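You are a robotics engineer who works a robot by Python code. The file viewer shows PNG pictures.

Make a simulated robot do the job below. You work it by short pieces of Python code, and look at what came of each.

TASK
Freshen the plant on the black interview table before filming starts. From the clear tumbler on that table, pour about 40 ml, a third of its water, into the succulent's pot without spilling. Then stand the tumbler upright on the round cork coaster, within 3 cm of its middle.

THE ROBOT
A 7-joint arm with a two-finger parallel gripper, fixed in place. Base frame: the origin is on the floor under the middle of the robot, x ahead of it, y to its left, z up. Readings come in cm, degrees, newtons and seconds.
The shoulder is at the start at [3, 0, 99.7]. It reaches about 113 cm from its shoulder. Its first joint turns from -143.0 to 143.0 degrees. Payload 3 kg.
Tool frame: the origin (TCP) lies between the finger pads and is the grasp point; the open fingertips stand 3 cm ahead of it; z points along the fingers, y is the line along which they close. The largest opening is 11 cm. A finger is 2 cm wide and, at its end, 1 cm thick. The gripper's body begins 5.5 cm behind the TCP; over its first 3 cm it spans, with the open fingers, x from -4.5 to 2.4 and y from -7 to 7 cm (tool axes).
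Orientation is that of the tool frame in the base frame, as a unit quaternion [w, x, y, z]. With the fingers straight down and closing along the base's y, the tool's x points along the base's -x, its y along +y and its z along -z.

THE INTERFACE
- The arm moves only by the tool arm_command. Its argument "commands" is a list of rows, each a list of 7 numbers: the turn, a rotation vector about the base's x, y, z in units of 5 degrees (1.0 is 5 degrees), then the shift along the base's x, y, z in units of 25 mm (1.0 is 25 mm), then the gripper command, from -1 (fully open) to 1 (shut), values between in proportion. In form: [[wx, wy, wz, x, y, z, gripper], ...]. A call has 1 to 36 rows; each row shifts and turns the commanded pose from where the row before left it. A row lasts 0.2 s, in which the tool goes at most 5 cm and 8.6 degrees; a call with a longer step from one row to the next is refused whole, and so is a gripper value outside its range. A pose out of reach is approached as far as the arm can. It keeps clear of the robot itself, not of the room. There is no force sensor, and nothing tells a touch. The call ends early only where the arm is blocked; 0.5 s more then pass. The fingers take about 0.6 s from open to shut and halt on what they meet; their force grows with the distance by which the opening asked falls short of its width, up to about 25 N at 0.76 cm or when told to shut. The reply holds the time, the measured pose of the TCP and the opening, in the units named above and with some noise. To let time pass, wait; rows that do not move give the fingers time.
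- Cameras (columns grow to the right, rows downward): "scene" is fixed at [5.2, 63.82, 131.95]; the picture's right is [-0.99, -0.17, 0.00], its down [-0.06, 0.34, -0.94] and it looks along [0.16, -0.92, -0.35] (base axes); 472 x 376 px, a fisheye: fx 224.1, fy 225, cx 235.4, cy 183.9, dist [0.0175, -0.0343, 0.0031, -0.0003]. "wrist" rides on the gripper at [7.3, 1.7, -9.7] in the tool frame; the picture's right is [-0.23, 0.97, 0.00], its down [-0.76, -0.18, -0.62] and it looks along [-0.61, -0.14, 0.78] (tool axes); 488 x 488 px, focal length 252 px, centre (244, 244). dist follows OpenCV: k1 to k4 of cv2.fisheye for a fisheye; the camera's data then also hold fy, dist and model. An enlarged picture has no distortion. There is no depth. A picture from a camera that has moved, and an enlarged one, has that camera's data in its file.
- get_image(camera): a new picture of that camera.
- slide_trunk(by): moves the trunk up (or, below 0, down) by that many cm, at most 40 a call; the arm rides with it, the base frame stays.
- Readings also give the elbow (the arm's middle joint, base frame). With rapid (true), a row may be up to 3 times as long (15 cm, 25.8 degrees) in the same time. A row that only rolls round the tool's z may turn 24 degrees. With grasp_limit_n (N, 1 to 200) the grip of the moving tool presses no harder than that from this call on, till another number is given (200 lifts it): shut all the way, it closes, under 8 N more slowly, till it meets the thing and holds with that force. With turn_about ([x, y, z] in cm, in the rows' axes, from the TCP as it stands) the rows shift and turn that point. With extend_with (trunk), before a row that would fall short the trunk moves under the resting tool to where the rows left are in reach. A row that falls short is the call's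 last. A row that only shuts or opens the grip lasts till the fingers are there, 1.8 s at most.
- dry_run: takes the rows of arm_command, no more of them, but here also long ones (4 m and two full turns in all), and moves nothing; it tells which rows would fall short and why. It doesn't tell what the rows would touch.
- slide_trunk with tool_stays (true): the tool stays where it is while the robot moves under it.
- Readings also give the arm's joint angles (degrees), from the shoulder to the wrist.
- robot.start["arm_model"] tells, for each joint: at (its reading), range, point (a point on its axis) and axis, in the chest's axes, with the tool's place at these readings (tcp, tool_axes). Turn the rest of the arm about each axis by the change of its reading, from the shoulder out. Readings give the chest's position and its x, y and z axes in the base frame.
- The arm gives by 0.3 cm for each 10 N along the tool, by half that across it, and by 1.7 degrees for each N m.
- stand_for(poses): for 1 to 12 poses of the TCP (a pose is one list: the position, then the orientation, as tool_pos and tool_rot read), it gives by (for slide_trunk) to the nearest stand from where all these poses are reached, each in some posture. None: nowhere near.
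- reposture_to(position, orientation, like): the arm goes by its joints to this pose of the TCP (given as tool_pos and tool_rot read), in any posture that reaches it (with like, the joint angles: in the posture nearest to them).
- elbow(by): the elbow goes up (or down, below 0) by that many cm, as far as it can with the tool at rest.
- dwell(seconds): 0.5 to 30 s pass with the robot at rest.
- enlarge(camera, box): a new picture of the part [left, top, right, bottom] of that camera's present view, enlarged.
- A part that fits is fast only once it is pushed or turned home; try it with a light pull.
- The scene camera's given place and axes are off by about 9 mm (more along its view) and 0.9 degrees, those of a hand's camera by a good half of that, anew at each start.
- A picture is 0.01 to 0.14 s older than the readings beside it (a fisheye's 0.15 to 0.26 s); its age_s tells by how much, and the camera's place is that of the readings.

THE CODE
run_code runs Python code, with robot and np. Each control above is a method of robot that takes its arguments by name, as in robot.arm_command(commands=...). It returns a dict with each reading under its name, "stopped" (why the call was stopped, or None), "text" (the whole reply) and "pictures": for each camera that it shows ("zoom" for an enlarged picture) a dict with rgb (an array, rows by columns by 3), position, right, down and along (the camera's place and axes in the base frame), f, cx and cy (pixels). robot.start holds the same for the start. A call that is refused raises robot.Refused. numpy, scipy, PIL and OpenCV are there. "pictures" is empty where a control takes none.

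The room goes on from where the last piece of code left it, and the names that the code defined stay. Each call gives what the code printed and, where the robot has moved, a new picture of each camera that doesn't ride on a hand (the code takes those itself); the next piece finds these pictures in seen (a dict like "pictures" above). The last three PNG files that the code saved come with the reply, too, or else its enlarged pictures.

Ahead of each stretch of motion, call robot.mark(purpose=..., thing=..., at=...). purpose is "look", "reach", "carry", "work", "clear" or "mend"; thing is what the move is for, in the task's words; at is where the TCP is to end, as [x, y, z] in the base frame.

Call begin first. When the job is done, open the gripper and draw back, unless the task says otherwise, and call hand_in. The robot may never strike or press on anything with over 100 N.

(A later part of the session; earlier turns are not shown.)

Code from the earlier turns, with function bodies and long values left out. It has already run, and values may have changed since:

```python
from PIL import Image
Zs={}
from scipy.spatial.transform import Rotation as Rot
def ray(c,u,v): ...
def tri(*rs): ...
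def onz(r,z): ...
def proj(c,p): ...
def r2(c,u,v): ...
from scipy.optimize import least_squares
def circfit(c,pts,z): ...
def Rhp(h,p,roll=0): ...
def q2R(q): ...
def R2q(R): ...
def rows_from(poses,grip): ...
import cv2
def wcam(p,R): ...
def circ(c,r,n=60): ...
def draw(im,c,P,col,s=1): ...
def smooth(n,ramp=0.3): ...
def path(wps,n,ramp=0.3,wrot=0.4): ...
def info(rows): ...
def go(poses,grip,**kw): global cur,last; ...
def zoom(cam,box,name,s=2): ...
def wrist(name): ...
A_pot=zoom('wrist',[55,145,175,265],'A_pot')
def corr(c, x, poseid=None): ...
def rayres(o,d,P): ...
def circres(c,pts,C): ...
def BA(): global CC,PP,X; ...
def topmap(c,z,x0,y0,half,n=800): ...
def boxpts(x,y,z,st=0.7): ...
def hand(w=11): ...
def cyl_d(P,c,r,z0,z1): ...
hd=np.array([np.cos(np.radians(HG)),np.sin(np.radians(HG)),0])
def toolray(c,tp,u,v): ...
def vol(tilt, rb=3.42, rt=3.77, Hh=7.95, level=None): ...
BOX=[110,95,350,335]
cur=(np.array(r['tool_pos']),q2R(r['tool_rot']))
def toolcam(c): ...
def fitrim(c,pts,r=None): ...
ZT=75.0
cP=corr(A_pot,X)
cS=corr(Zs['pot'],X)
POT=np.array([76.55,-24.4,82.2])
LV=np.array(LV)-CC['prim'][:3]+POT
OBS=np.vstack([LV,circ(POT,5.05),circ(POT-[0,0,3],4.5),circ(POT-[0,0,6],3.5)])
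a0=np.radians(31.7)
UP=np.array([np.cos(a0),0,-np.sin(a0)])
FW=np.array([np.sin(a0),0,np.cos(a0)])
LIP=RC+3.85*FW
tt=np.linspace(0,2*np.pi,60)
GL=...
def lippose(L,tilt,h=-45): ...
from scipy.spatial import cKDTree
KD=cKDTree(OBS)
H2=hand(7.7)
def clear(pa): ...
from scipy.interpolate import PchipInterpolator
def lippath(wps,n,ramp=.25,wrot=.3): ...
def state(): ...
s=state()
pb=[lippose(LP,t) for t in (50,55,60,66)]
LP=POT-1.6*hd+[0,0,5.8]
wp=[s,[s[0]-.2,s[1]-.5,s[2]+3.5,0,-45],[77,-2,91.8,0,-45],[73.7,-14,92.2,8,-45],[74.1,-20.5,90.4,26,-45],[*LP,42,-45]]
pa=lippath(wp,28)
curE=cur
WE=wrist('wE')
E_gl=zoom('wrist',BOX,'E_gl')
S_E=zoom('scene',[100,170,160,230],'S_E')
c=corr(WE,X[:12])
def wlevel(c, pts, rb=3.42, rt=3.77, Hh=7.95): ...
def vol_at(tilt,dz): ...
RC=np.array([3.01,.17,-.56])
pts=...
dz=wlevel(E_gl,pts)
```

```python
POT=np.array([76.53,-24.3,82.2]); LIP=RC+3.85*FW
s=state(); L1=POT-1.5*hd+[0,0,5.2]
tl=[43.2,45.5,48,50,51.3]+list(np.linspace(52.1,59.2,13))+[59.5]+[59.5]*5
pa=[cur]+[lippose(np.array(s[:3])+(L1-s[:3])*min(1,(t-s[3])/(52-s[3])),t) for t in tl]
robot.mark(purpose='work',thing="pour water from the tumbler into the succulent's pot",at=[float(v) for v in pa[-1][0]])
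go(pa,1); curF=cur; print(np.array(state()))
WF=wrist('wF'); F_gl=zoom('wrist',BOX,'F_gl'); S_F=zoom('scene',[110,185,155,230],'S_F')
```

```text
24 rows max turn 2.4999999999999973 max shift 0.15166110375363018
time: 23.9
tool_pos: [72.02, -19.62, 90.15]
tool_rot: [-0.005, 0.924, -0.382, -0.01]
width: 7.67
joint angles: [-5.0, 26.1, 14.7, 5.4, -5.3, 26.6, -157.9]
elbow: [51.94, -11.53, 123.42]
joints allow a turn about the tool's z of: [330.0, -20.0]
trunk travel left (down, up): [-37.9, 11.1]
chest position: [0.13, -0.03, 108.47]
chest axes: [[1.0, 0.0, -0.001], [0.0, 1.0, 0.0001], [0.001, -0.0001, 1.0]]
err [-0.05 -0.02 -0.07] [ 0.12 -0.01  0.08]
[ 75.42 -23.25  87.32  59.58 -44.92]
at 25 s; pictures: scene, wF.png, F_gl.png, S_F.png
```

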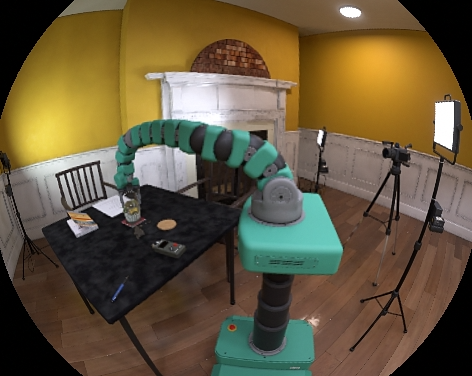

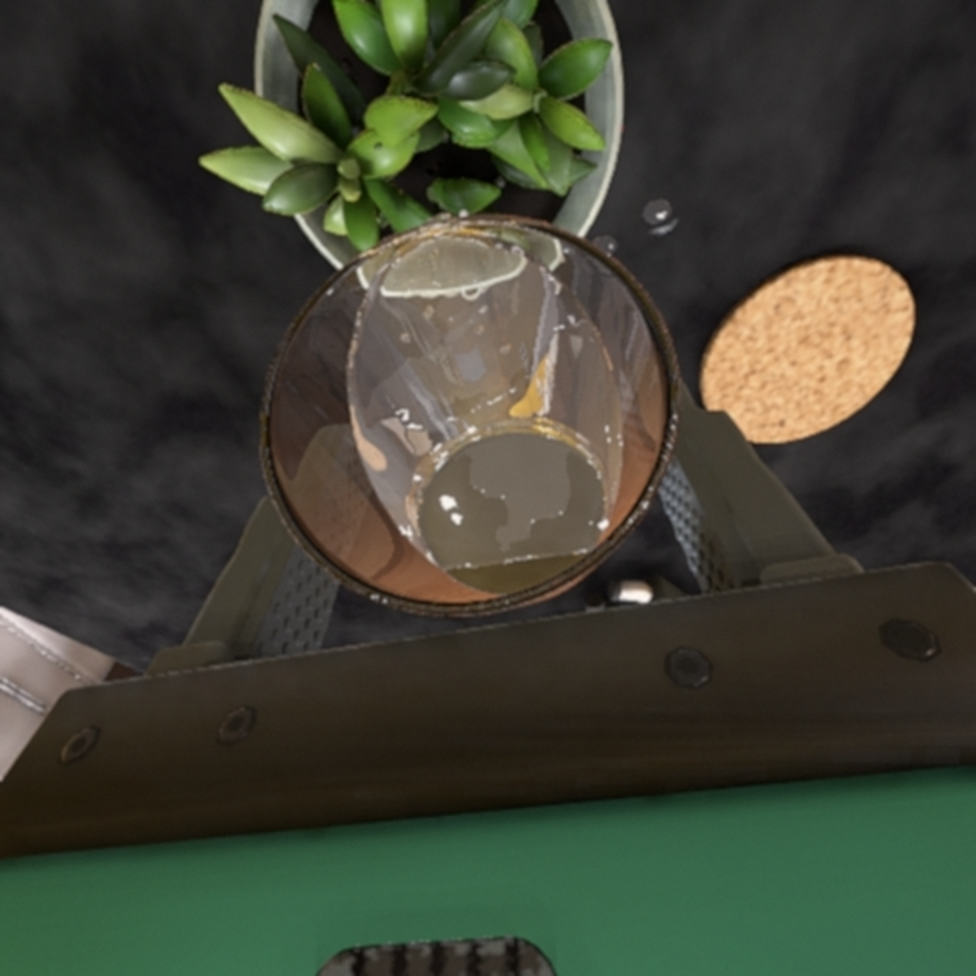

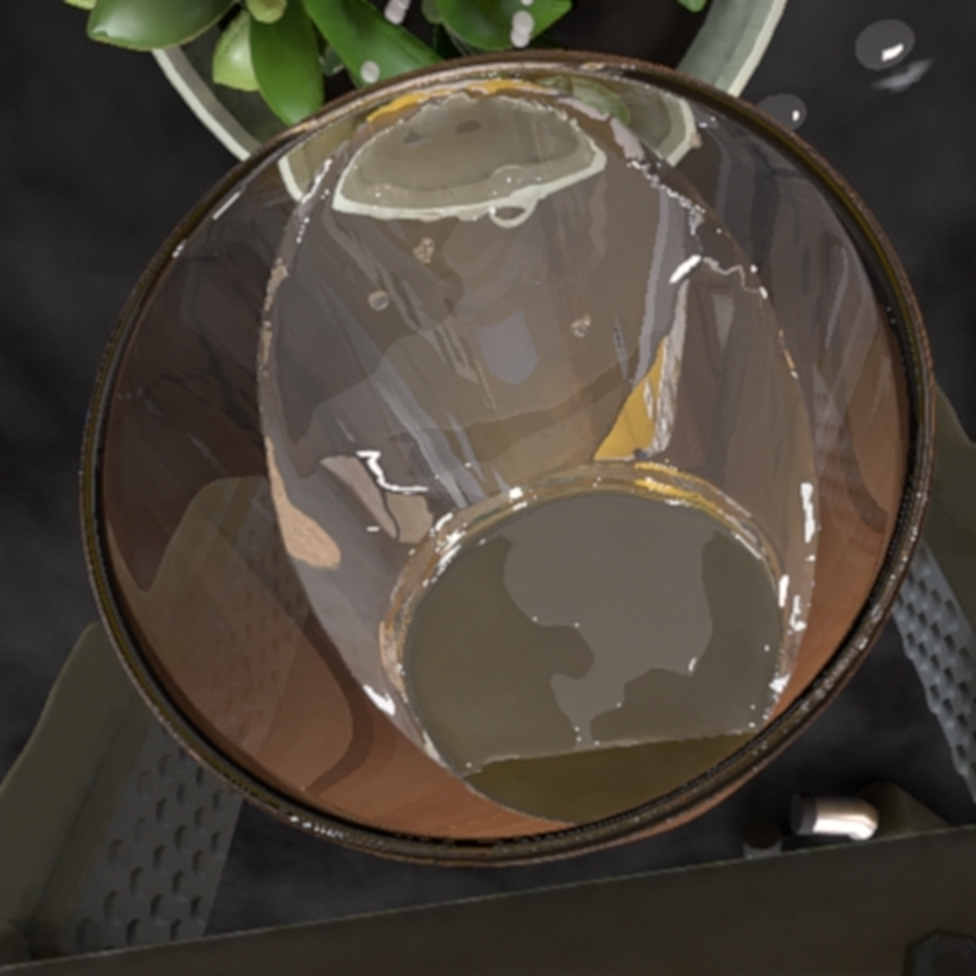

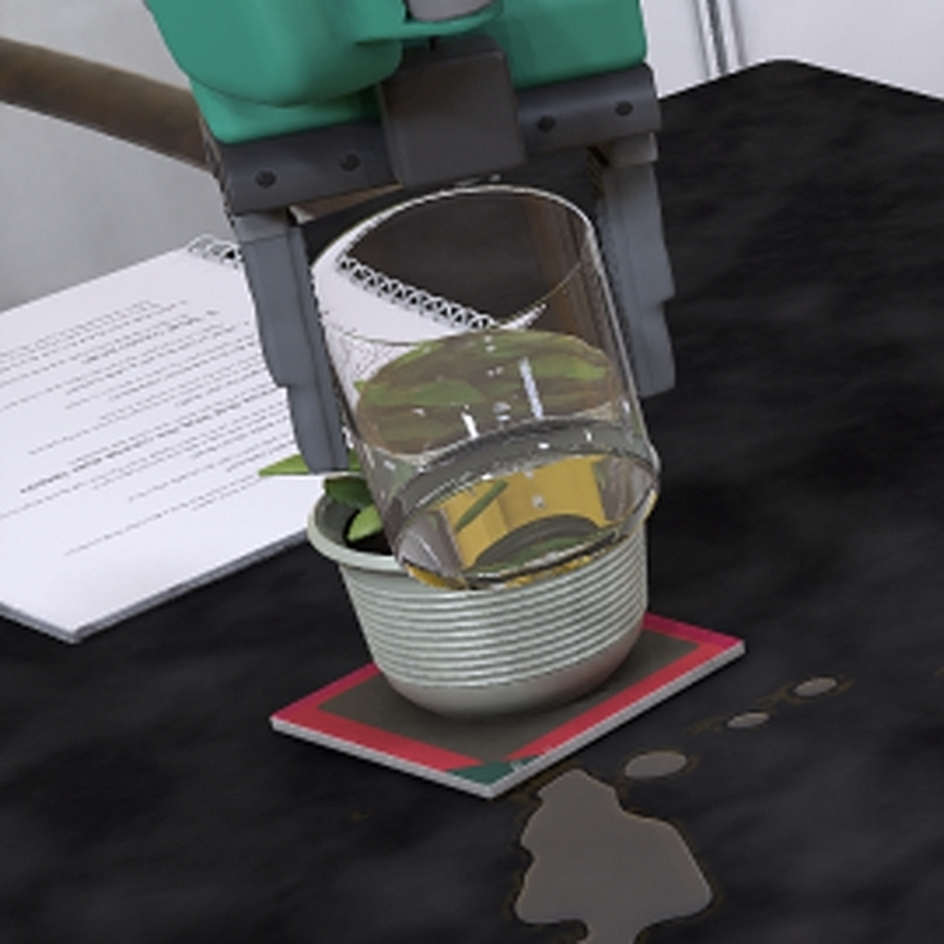

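```python
S_F2=zoom('scene',[115,205,165,255],'S_F2')
c=corr(S_F2,X[:12])
Image.fromarray(topmap(c,ZT,68,-17,12)).save('top.png')
F2=zoom('wrist',[150,40,330,220],'F2')
dz=wlevel(F_gl,[(480,80),(400,95),(335,150),(285,240),(257,360),(270,490),(310,610),(380,710),(580,110),(680,190),(760,290),(808,420),(815,570),(795,670)]); print(dz,[round(vol_at(59.58,d)) for d in dz])
t=toolcam(F_gl)
for q in [(468,776),(600,750),(755,732)]:
    o,d=r2(t,*q); B0=RC-7.95*UP; P=o+d*((B0-o)@UP)/(d@UP); dz=curF[1].apply(P-(RC+3.77*FW))[2]; print(dz,vol_at(59.58,dz))
```

```text
Traceback (most recent call last):
  File "code24", line 5, in <module>
    dz=wlevel(F_gl,[(480,80),(400,95),(335,150),(285,240),(257,360),(270,490),(310,610),(380,710),(580,110),(680,190),(760,290),(808,420),(815,570),(795,670)]); print(dz,[round(vol_at(59.58,d)) for d in dz])
                                                                                                                                                                           ~~~~~^^^^^^^^^^^^^^^^^
ValueError: cannot convert float NaN to integer
at 25 s; pictures: S_F2.png, top.png, F2.png
```

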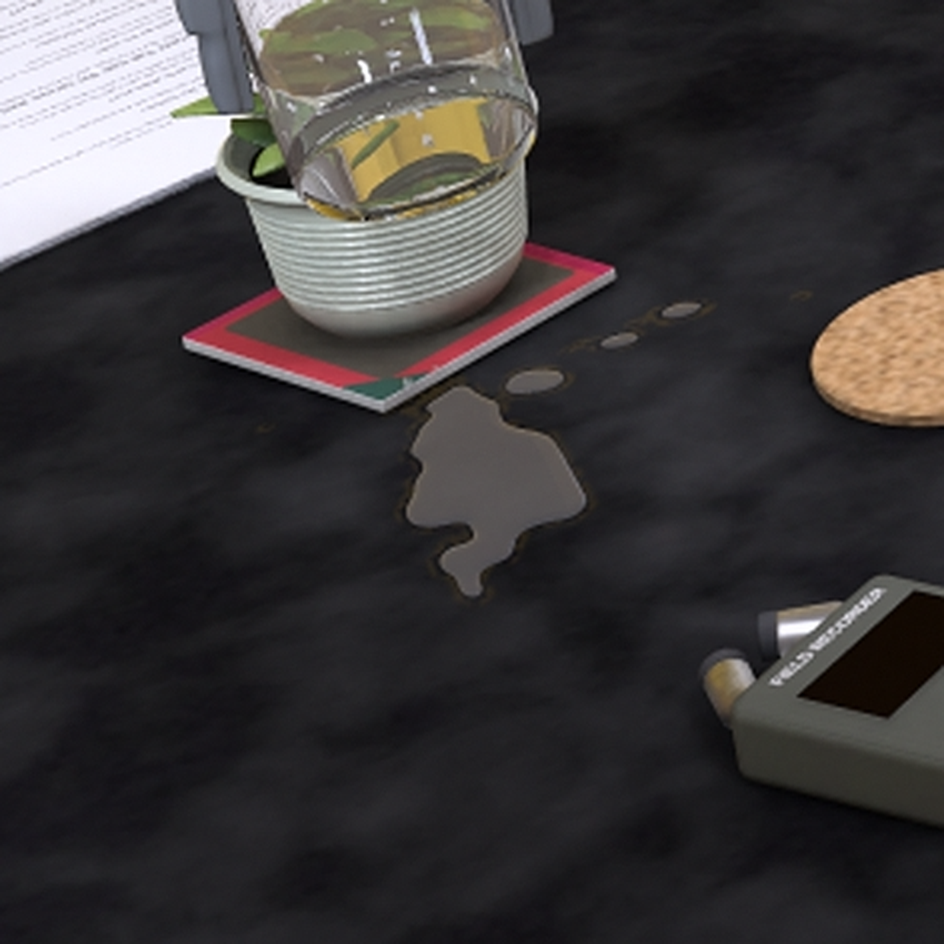

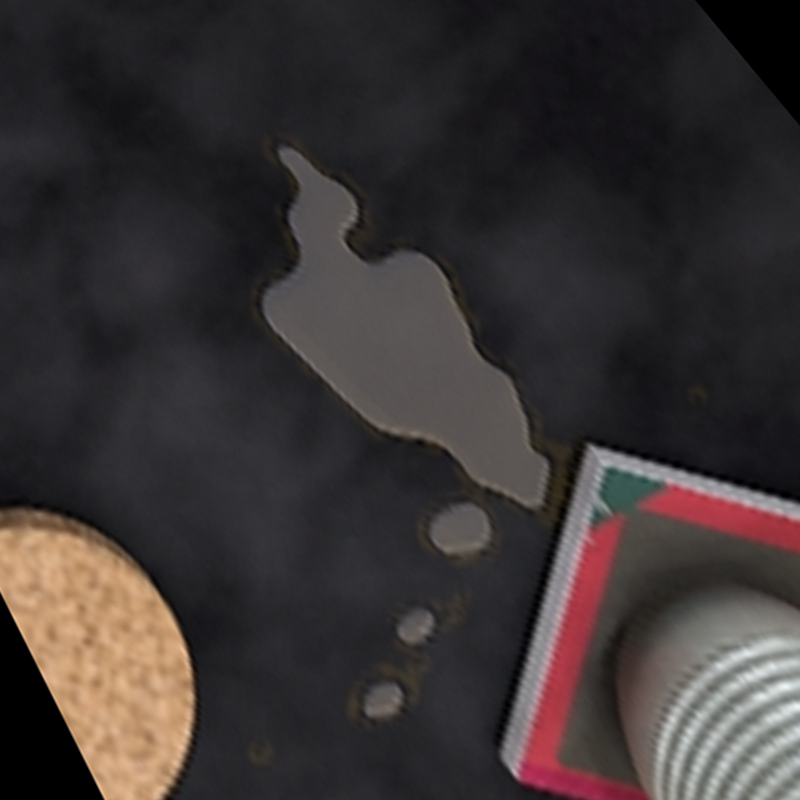

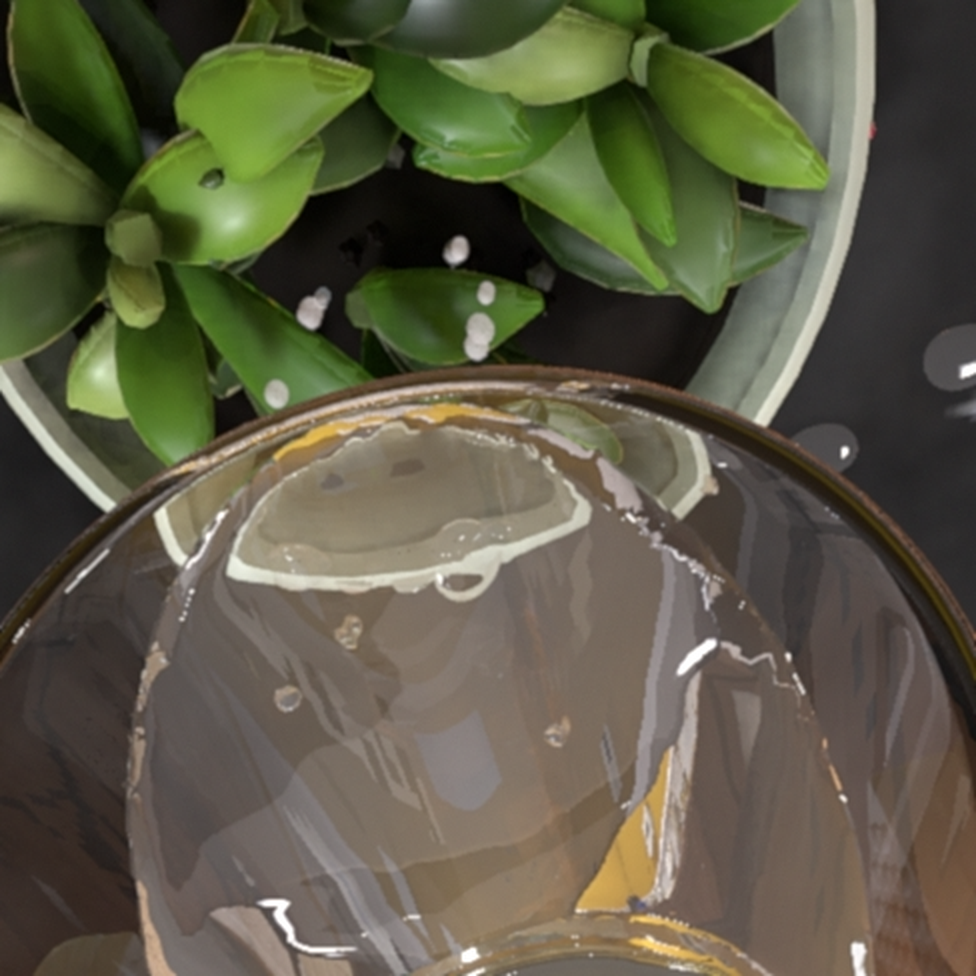

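```python
rimE=[(570,59),(460,68),(340,110),(230,187),(145,281),(90,400),(80,500),(100,610),(160,712),(260,791),(430,840),(560,830),(690,786),(800,711),(880,604),(926,480),(929,380),(901,264),(831,164),(740,99),(650,67)]
def edgefit(c,pts,name):
    im=cv2.resize(c['rgb'],(976,976),interpolation=cv2.INTER_CUBIC)
    im=(255*(im/255.)**0.55).astype(np.uint8)
    for p in pts: cv2.circle(im,p,2,(0,255,0),-1)
    Image.fromarray(im).save(name)
rimF=[(540,48),(440,60),(330,105),(230,178),(145,280),(92,400),(80,500),(100,620),(160,725),(270,815),(370,853),(480,865),(600,846),(710,797),(810,717),(885,610),(928,490),(934,390),(908,270),(840,165),(745,97),(650,60)]
vF=fitrim(F_gl,rimF); vE=fitrim(E_gl,rimE)
edgefit(F_gl,rimF,'fit.png')
S_F3=zoom('scene',[120,200,146,226],None)
im=cv2.resize(S_F3['rgb'],(944,944),interpolation=cv2.INTER_CUBIC); Image.fromarray(im).save('S_F3.png')
tm=topmap(corr(S_F2,X[:12]),ZT,68,-17,12); g=cv2.GaussianBlur(tm,(5,5),0).astype(int); m=(g[...,0]>68)&(g[...,0]<110)&(np.abs(g[...,0]-g[...,2])<16); m[:,560:]=0; m[:,:230]=0; m[640:,480:]=0
print('puddle area',m.sum()*.03**2); print(robot.get_image(camera='wrist')['text'])
```

```text
rim centre [ 3.25  0.08 -0.87] pitch,side [35.69 -1.13] res 0.02772095961597998
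rim centre [ 3.11  0.02 -0.55] pitch,side [32.33  0.51] res 0.04318454106328584
puddle area 40.6143
taken
at 25 s; pictures: fit.png, S_F3.png
```

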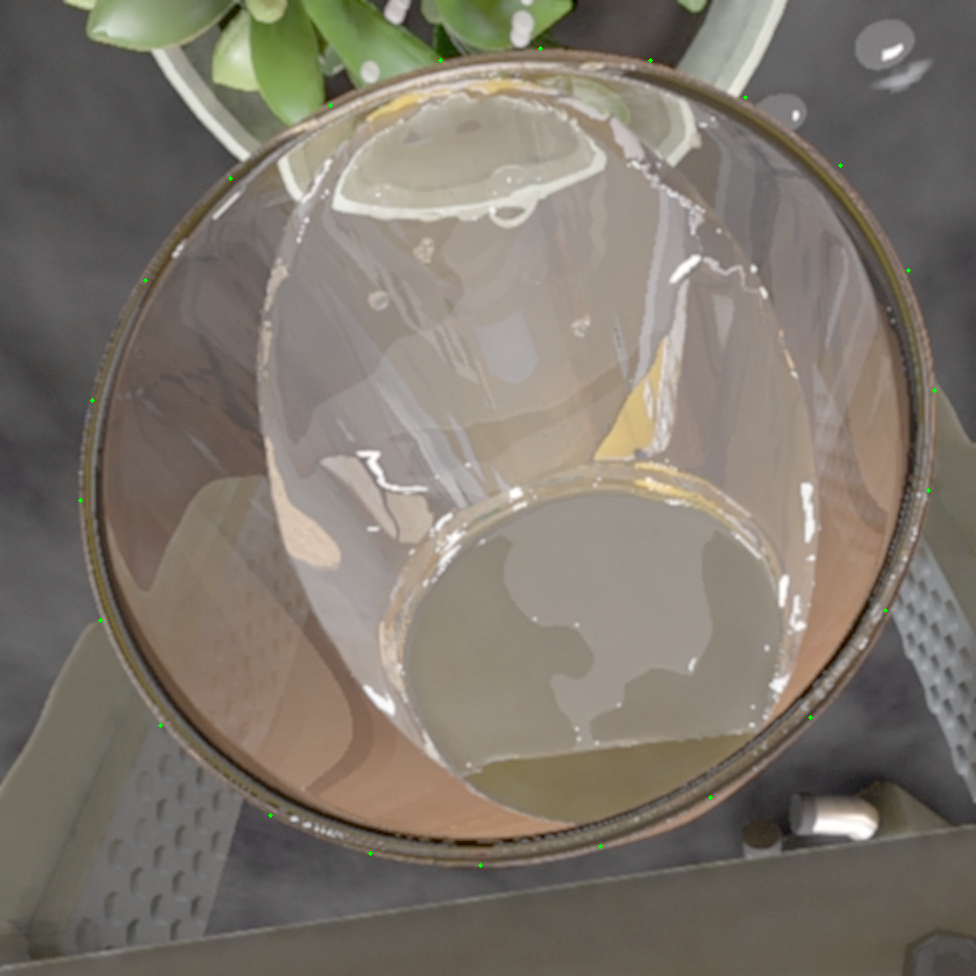

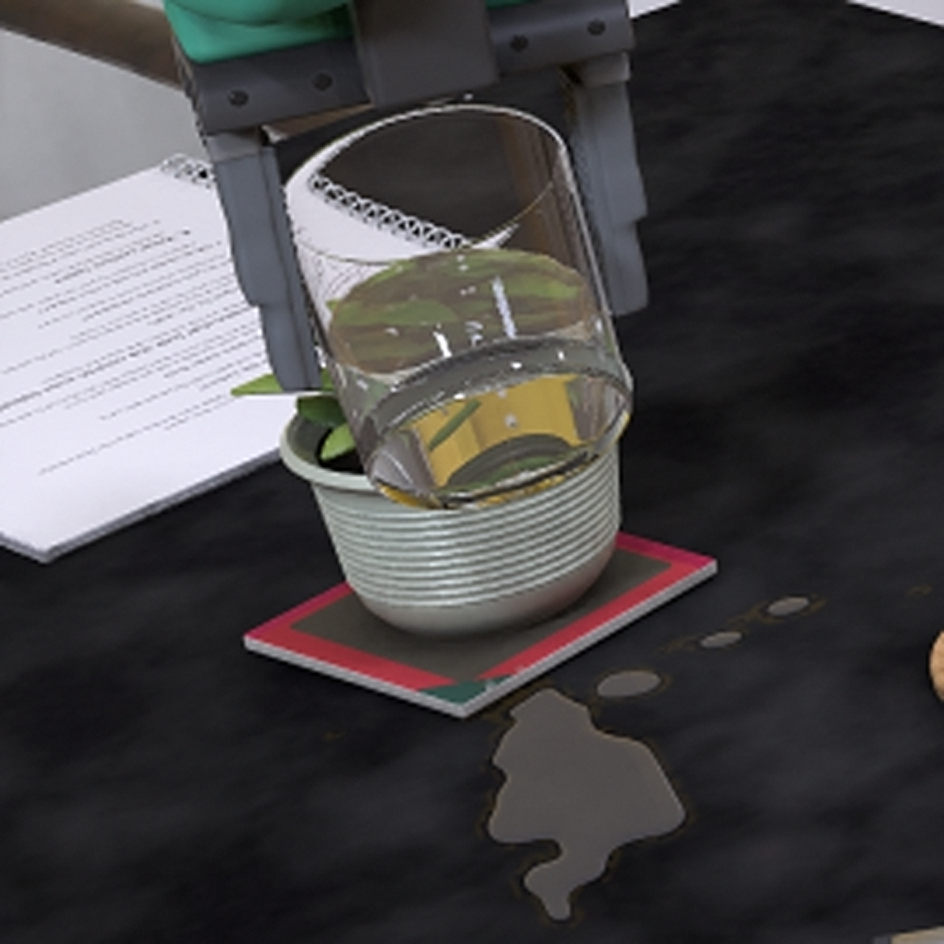

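```python
def warp(src,dst,n=944):
    gx,gy=np.meshgrid(np.arange(n),np.arange(n)); s=n/dst['rgb'].shape[1]
    u=((gx+.5)/s-.5-dst['cx'])/dst['f']*src['f']+src['cx']; v=((gy+.5)/s-.5-dst['cy'])/dst['f']*src['f']+src['cy']
    return cv2.remap(src['rgb'],u.astype(np.float32),v.astype(np.float32),cv2.INTER_CUBIC)
a=warp(Zs['pot'],S_F3); b=warp(S_F3,S_F3)
Image.fromarray(np.dstack([a.mean(2),b.mean(2),b.mean(2)]).astype(np.uint8)).save('cmp.png')
def glassframe(v):
    n=np.array([np.cos(v[3])*np.cos(v[4]),np.sin(v[4]),-np.sin(v[3])*np.cos(v[4])]); f=np.cross(n,[0,1,0]); f/=np.linalg.norm(f); return v[:3].copy(),n,f
def fitpiv(c,pts,v0):
    t=toolcam(c); D=np.array([r2(t,*q)[1] for q in pts]); o=t['position']; rc,n0,f0=glassframe(v0)
    def mk(x):
        piv=rc-x[1]*n0; R=Rot.from_rotvec([0,x[0],0]); return piv+R.apply(rc-piv)+x[2]*n0,R.apply(n0)
    def f(x):
        cc,n=mk(x); P=o+D*(((cc-o)@n)/(D@n))[:,None]; return np.r_[np.linalg.norm(P-cc,axis=1)-CC['grim'][3],(x[1]-3.6)*.05]
    s=least_squares(f,[0,3.6,0]); print(np.degrees(s.x[0]),s.x[1:],np.abs(s.fun).max()); return mk(s.x)
rcF,nF=fitpiv(F_gl,rimF,vE)
for rc,n in ((rcF,nF),glassframe(vF)[:2]):
    RC,UP=rc,n; FW=np.cross(UP,[0,1,0]); FW/=np.linalg.norm(FW); LIP=RC+3.85*FW
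    s=state(); print('state',np.array(s),'static vol',vol(s[3]))
    dz=wlevel(F_gl,[(480,80),(400,95),(335,150),(285,240),(257,360),(270,490),(310,610),(380,710),(580,110),(680,190),(760,290),(808,420),(815,570),(795,670)]); print(dz,np.array([vol_at(s[3],d) for d in dz]))
    t=toolcam(F_gl)
    for q in [(468,776),(600,750),(755,732)]:
        o,d=r2(t,*q); B0=RC-7.95*UP; P=o+d*((B0-o)@UP)/(d@UP); dz=curF[1].apply(P-(RC+3.77*FW))[2]; print(dz,vol_at(s[3],dz),np.linalg.norm(P-B0))
```

```text
4.930058719115676 [2.24 0.2 ] 0.15227488653870314
state [ 75.86 -23.48  87.77  54.01 -44.92] static vol 114.96281716160775
[ 0.01   nan -0.02 -0.03  0.07  0.13  0.31  0.32 -0.01 -0.02  0.21  0.43
  0.65  2.27] [115.78    nan 113.56 112.96 119.11 122.95 133.44 134.19 114.48 114.03
 127.61 141.08 154.8  245.07]
0.34897666283756157 135.98069847647605 3.3107497378458177
0.25965787723810013 130.51951159089296 2.3236230235438518
0.3173205735927217 134.04049040996662 3.440824167314897
state [ 75.82 -23.52  87.77  55.59 -44.92] static vol 106.47637527960012
[ 0.     nan  0.01  0.06  0.23  0.4   0.67  0.74 -0.03 -0.07  0.07  0.04
 -0.73 -0.23] [106.68    nan 107.25 109.74 120.23 130.04 146.55 151.21 104.86 102.58
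 110.59 108.51  68.58  93.63]
0.4156111990975206 131.18996670964887 3.35467560665418
0.36827970115762426 128.3112402738321 2.1469595365083127
0.4747656166041171 134.80327704042733 3.09865983234048
at 25 s; pictures: cmp.png
```

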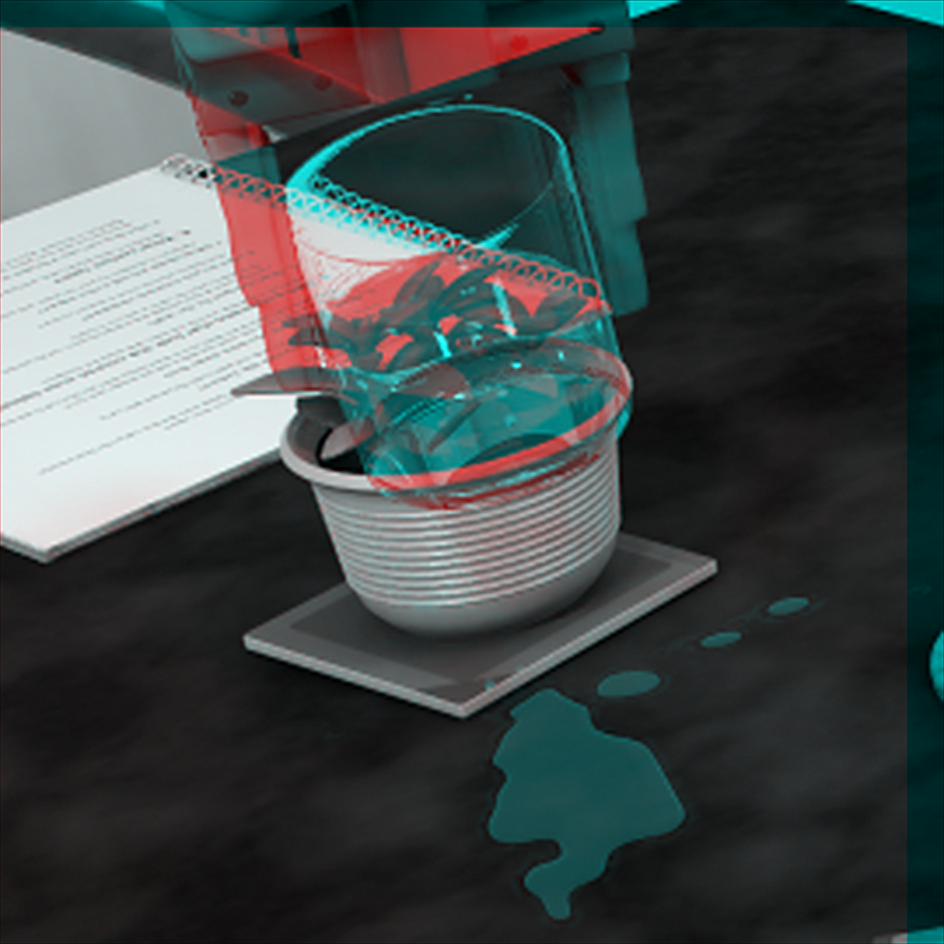

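```python
def gl_circles(rc,n):
    f=np.cross(n,[0,1,0]); f/=np.linalg.norm(f); y=np.cross(f,n)
    mk=lambda h,r: rc-h*n+r*(np.outer(np.cos(tt),f)+np.outer(np.sin(tt),y))
    return [mk(0,4.03),mk(7.95,3.42),mk(9.05,3.53)]
def overlay(c,tp,rc,n,col=(0,255,0),im=None):
    s=2; cc=corr(c,X[:12])
    if im is None:
        im=cv2.resize(c['rgb'],None,fx=2,fy=2,interpolation=cv2.INTER_CUBIC); im=(255*(im/255.)**0.7).astype(np.uint8)
    for C in gl_circles(rc,n): draw(im,cc,tp[0]+tp[1].apply(C),col,2)
    return im
rcE,nE,_=glassframe(vE)
Image.fromarray(np.hstack([overlay(E_gl,curE,rcE,nE)[:944],overlay(S_E,curE,rcE,nE)])).save('oE.png')
rc2,n2,_=glassframe(vF)
Image.fromarray(np.hstack([overlay(F_gl,curF,rc2,n2)[:944],overlay(S_F3,curF,rc2,n2)])).save('oF.png')
```

```text
at 25 s; pictures: oE.png, oF.png
```

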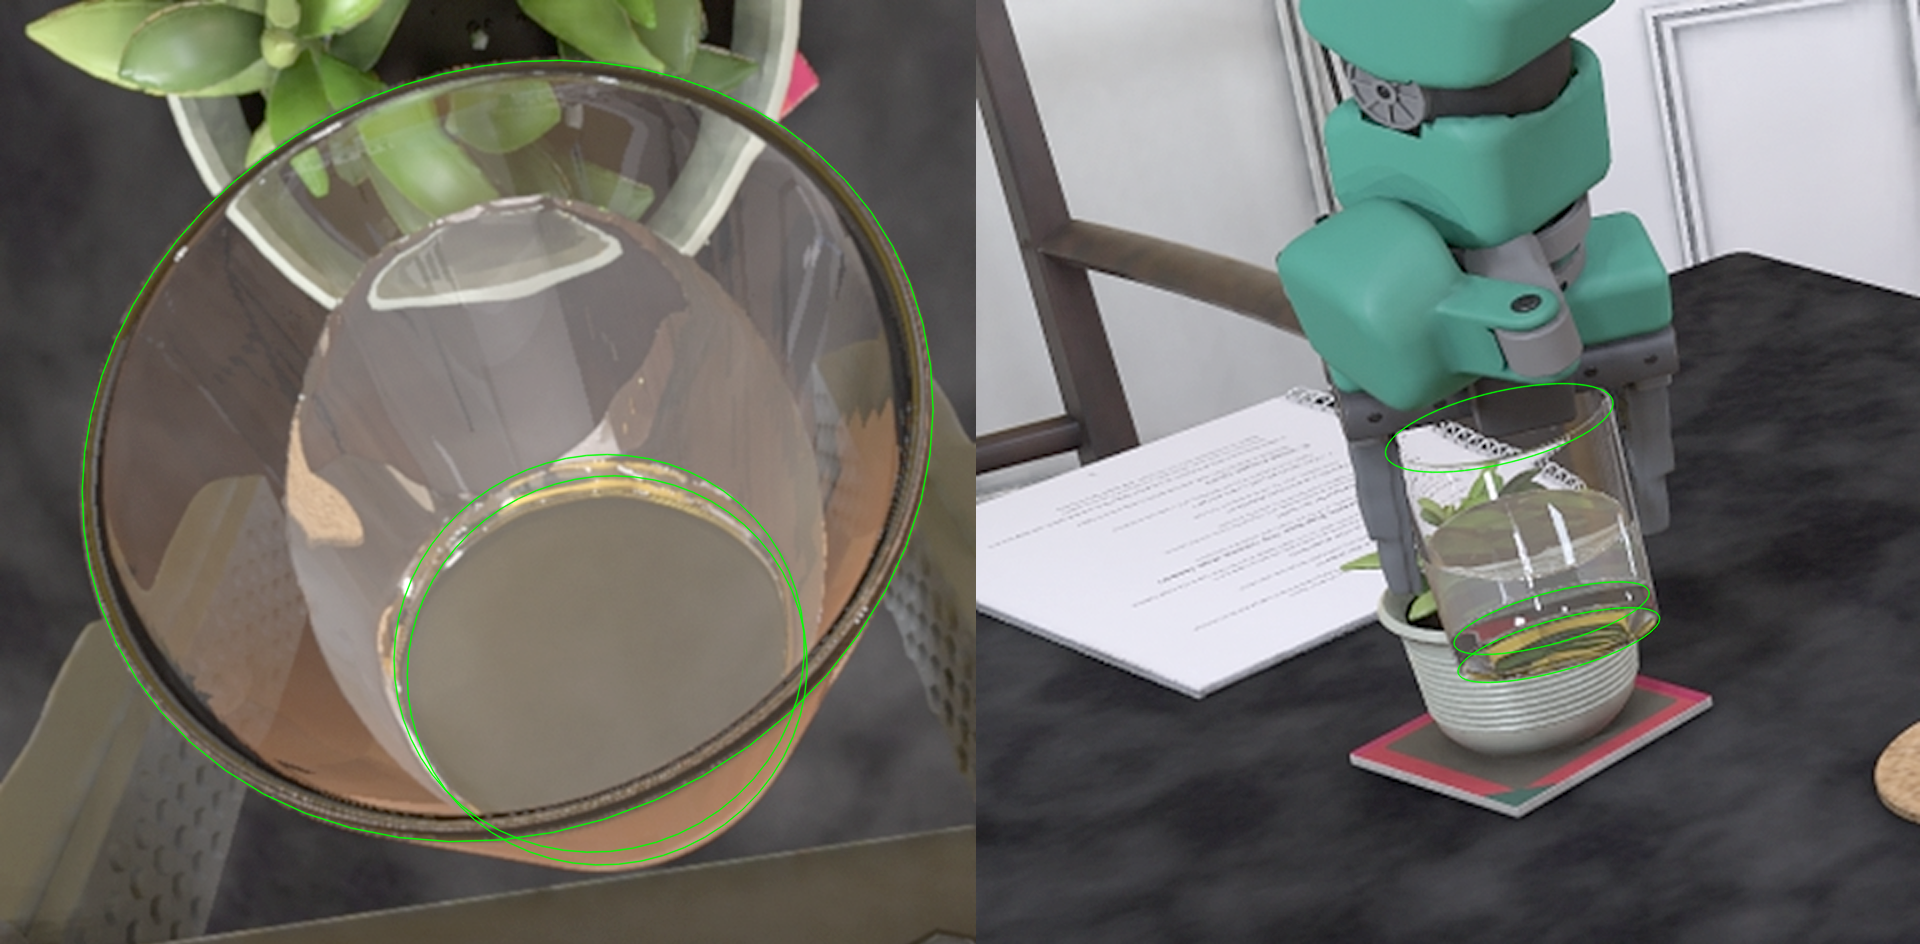

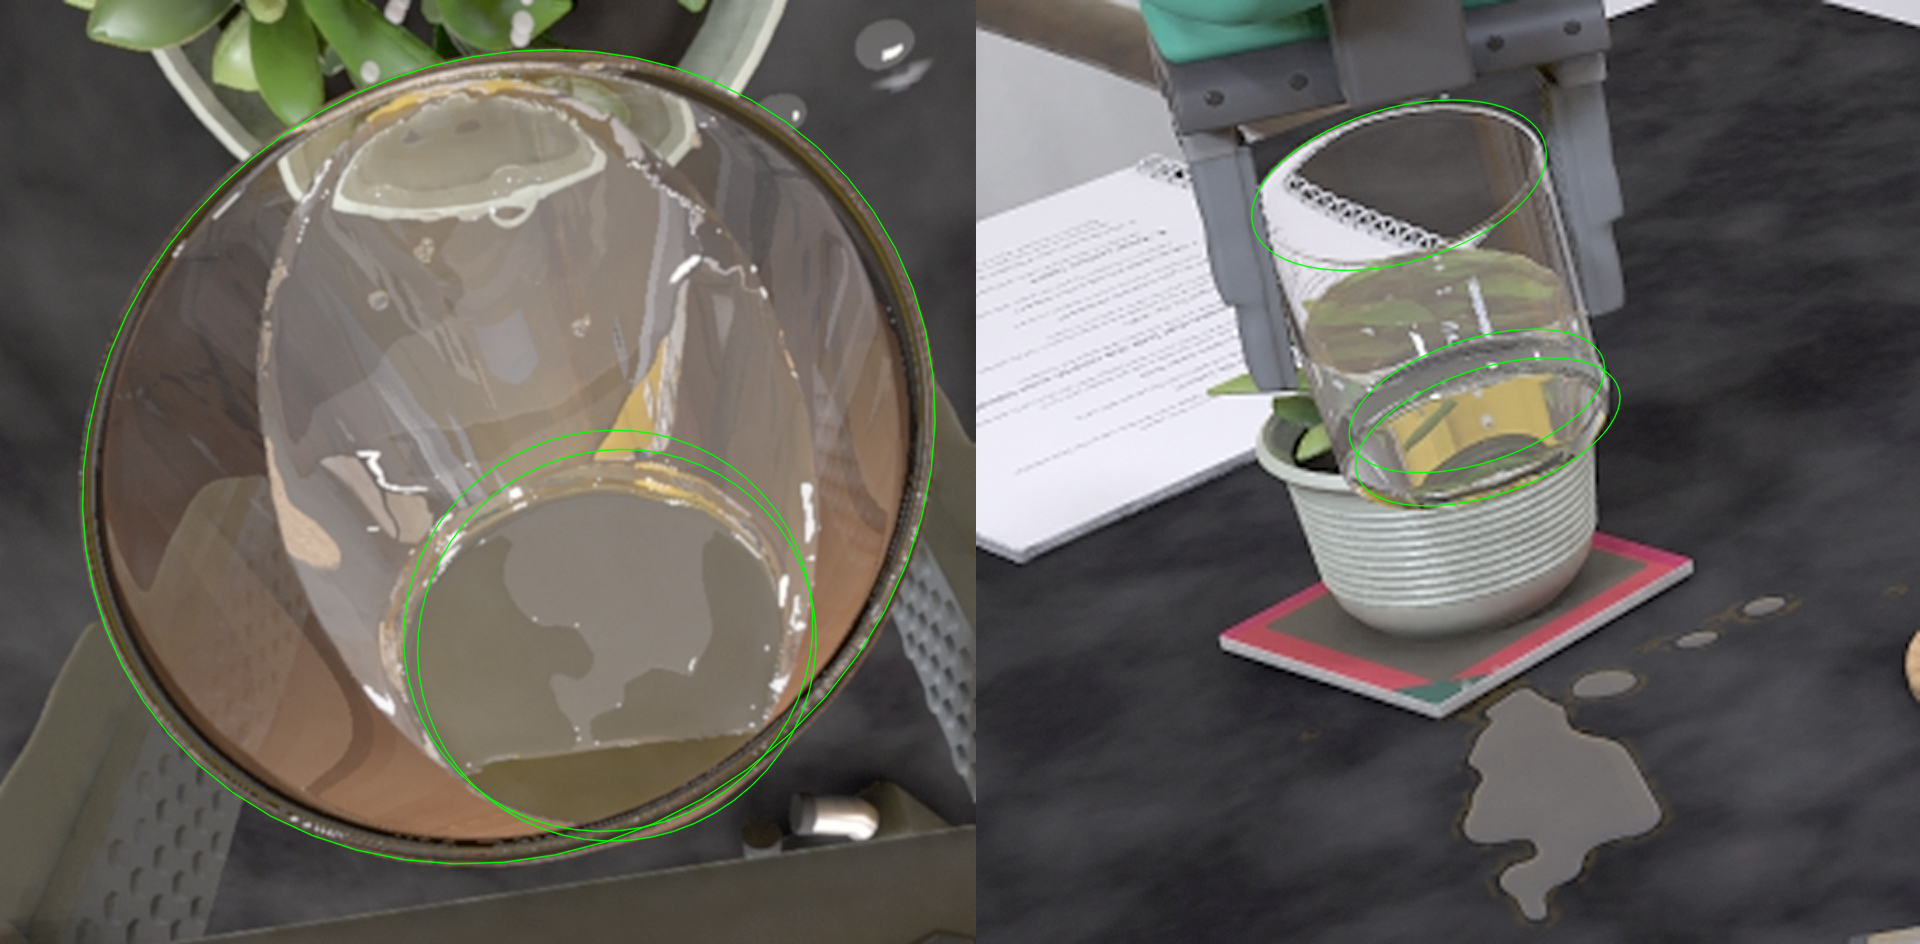

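```python
F3=zoom('wrist',[190,95,271,176],'F3')
F4=zoom('wrist',[200,150,290,240],'F4')
S4=zoom('scene',[126,208,142,230],None)
im=cv2.resize(S4['rgb'],(944,944),interpolation=cv2.INTER_CUBIC); Image.fromarray((255*(im/255.)**0.75).astype(np.uint8)).save('S4.png')
cw_=corr(F2,X[:12]); cs_=corr(S_F3,X[:12])
for a in [(455,248),(485,292),(478,335),(310,310),(277,393),(348,630),(287,698),(557,732),(465,585)]:
    for b in [(511,398),(511,420),(465,265),(475,327),(448,326),(535,352)]:
        p,e=tri(r2(cw_,*a),r2(cs_,*b))
        if e[0]<.2: print(a,b,p,round(e[0],2))
```

```text
(455, 248) (465, 265) [ 75.68 -24.71  87.03] 0.03
(455, 248) (475, 327) [ 75.58 -24.46  85.04] 0.04
(485, 292) (465, 265) [ 75.42 -24.54  87.15] 0.07
(485, 292) (475, 327) [ 75.27 -24.26  85.18] 0.07
(478, 335) (465, 265) [ 75.28 -24.3   87.26] 0.03
(478, 335) (475, 327) [ 75.11 -23.99  85.31] 0.02
(557, 732) (511, 398) [ 72.1  -20.98  84.59] 0.07
(557, 732) (511, 420) [ 71.98 -20.73  84.  ] 0.02
(465, 585) (465, 265) [ 74.36 -22.89  87.94] 0.12
(465, 585) (475, 327) [ 74.04 -22.36  86.13] 0.15
at 25 s; pictures: F3.png, F4.png, S4.png
```

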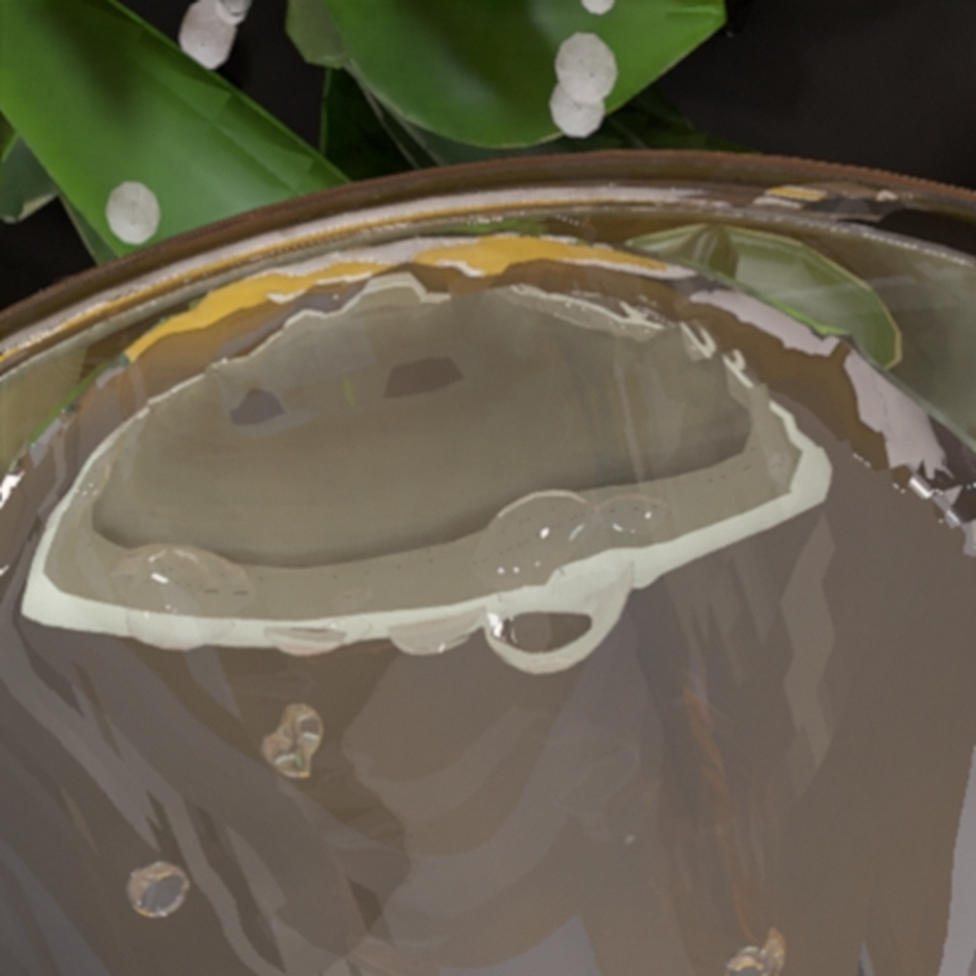

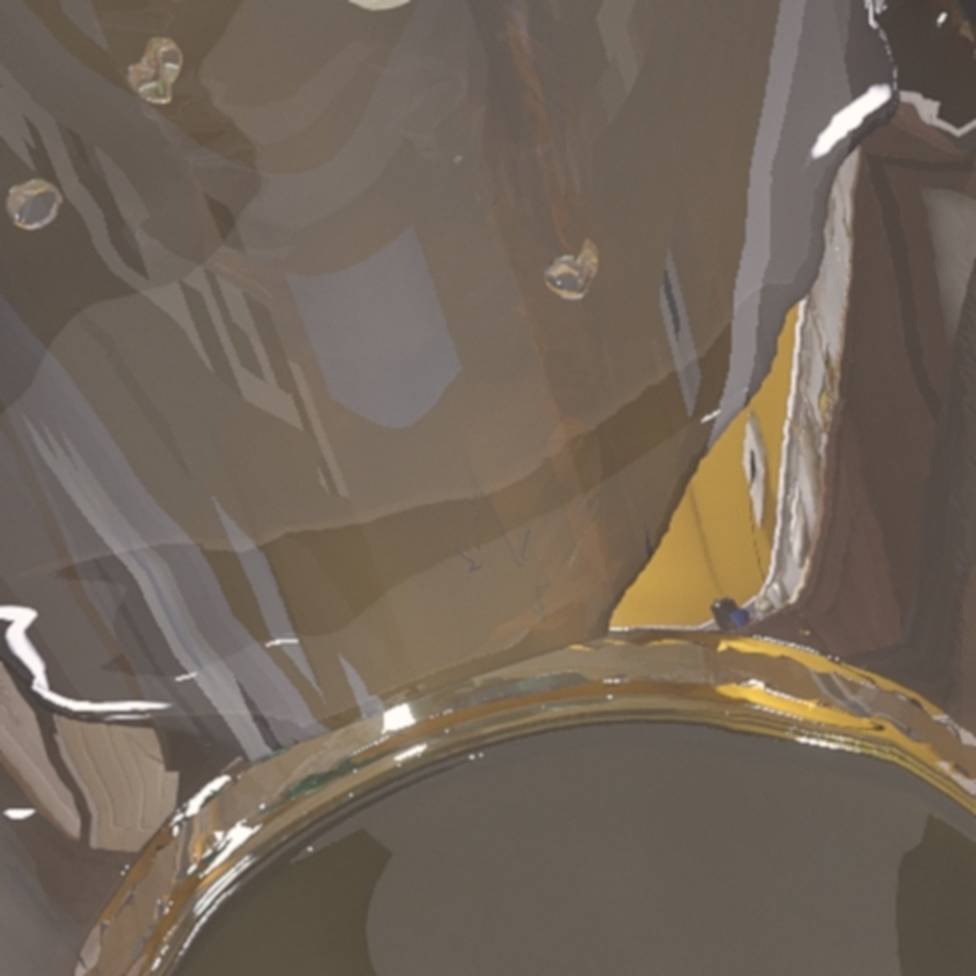

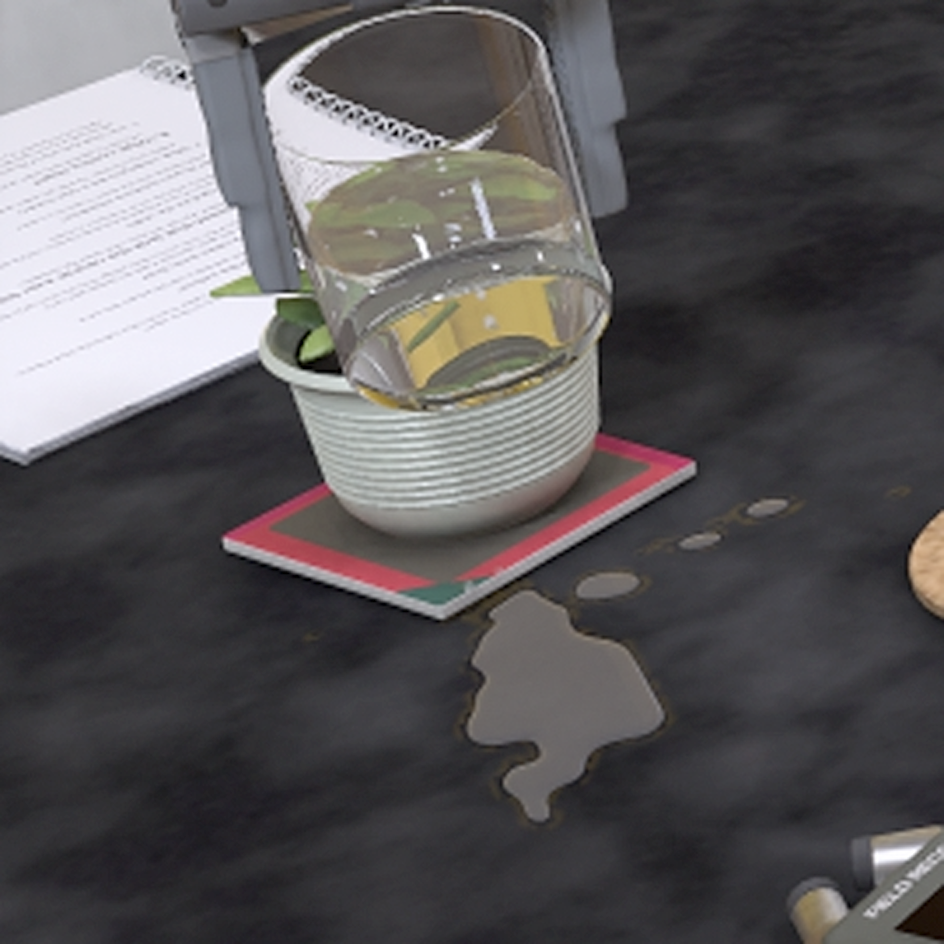

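```python
F5=zoom('wrist',[90,0,330,170],None)
def grid(im,half=8,n=800):
    im=(255*(im/255.)**0.75).astype(np.uint8)
    for k in range(-6,7,2):
        q=int(n/2+k*n/2/half); cv2.line(im,(q,0),(q,n),(255,255,0) if k==0 else (90,90,160),1); cv2.line(im,(0,q),(n,q),(255,255,0) if k==0 else (90,90,160),1)
    return im
Image.fromarray(np.hstack([grid(topmap(corr(F5,X[:12]),84,*POT[:2],8)),grid(topmap(corr(WE,X[:12]),84,*POT[:2],8))])).save('top.png')
print(corr(F5,X[:12])['position']-POT,corr(WE,X[:12])['position']-POT)
# joint fit of the tumbler's pose from wrist rim + base edge and scene rim + base
def cres(c,pts,cen,n,r):
    o=c['position']; D=np.array([r2(c,*q)[1] for q in pts]); P=o+D*(((cen-o)@n)/(D@n))[:,None]
    v=P-cen; m=np.linalg.norm(v,axis=1); u=v/m[:,None]; N=np.cross(np.cross(n,u),D); N/=np.linalg.norm(N,axis=1)[:,None]
    return (m-r)*np.abs((N*u).sum(1))
def fitglass(obs,v0=[3.1,0,-.7,.6,0]):
    def f(v):
        rc,n,_=glassframe(v); return np.concatenate([w*cres(c,pts,rc-h*n,n,r) for c,pts,h,r,w in obs])
    s=least_squares(f,v0); print(s.x[:3],np.degrees(s.x[3:]),np.abs(s.fun).max()); return s.x
baseE=[(520,860),(600,871),(660,864),(720,838),(770,793)]; baseF=[(690,823),(720,807)]
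vE2=fitglass([(toolcam(E_gl),rimE,0,4.03,1),(toolcam(E_gl),baseE,8.9,3.6,1)])
vF2=fitglass([(toolcam(F_gl),rimF,0,4.03,1),(toolcam(F_gl),baseF,8.9,3.6,1.5)])
def scenetool(c,tp):
    o=dict(corr(c,X[:12])); p,R=tp; o['position']=R.inv().apply(o['position']-p)
    for k in('right','down','along'): o[k]=R.inv().apply(o[k])
    return o
sE=scenetool(S_E,curE); sF=scenetool(S_F3,curF)
vE3=fitglass([(toolcam(E_gl),rimE,0,4.03,1),(toolcam(E_gl),baseE,8.9,3.6,1),(sE,[(490,676),(530,680),(590,671),(650,648),(682,620)],9.0,3.55,1)])
vF3=fitglass([(toolcam(F_gl),rimF,0,4.03,1),(toolcam(F_gl),baseF,8.9,3.6,1.5),(sF,[(385,492),(420,507),(470,509),(530,497),(590,463),(628,415)],9.0,3.55,1)])
```

```text
[-0.24 -2.01 17.18] [-3.14  0.68 17.85]
[ 3.14  0.03 -0.58] [31.85  0.51] 0.04189744532666379
[ 3.24  0.09 -0.88] [36.29 -0.83] 0.02922468213724378
[ 3.12  0.04 -0.55] [31.73  0.62] 0.11385202140751596
[ 3.23  0.13 -0.83] [35.6   0.98] 0.14035525774639412
at 25 s; pictures: top.png
```

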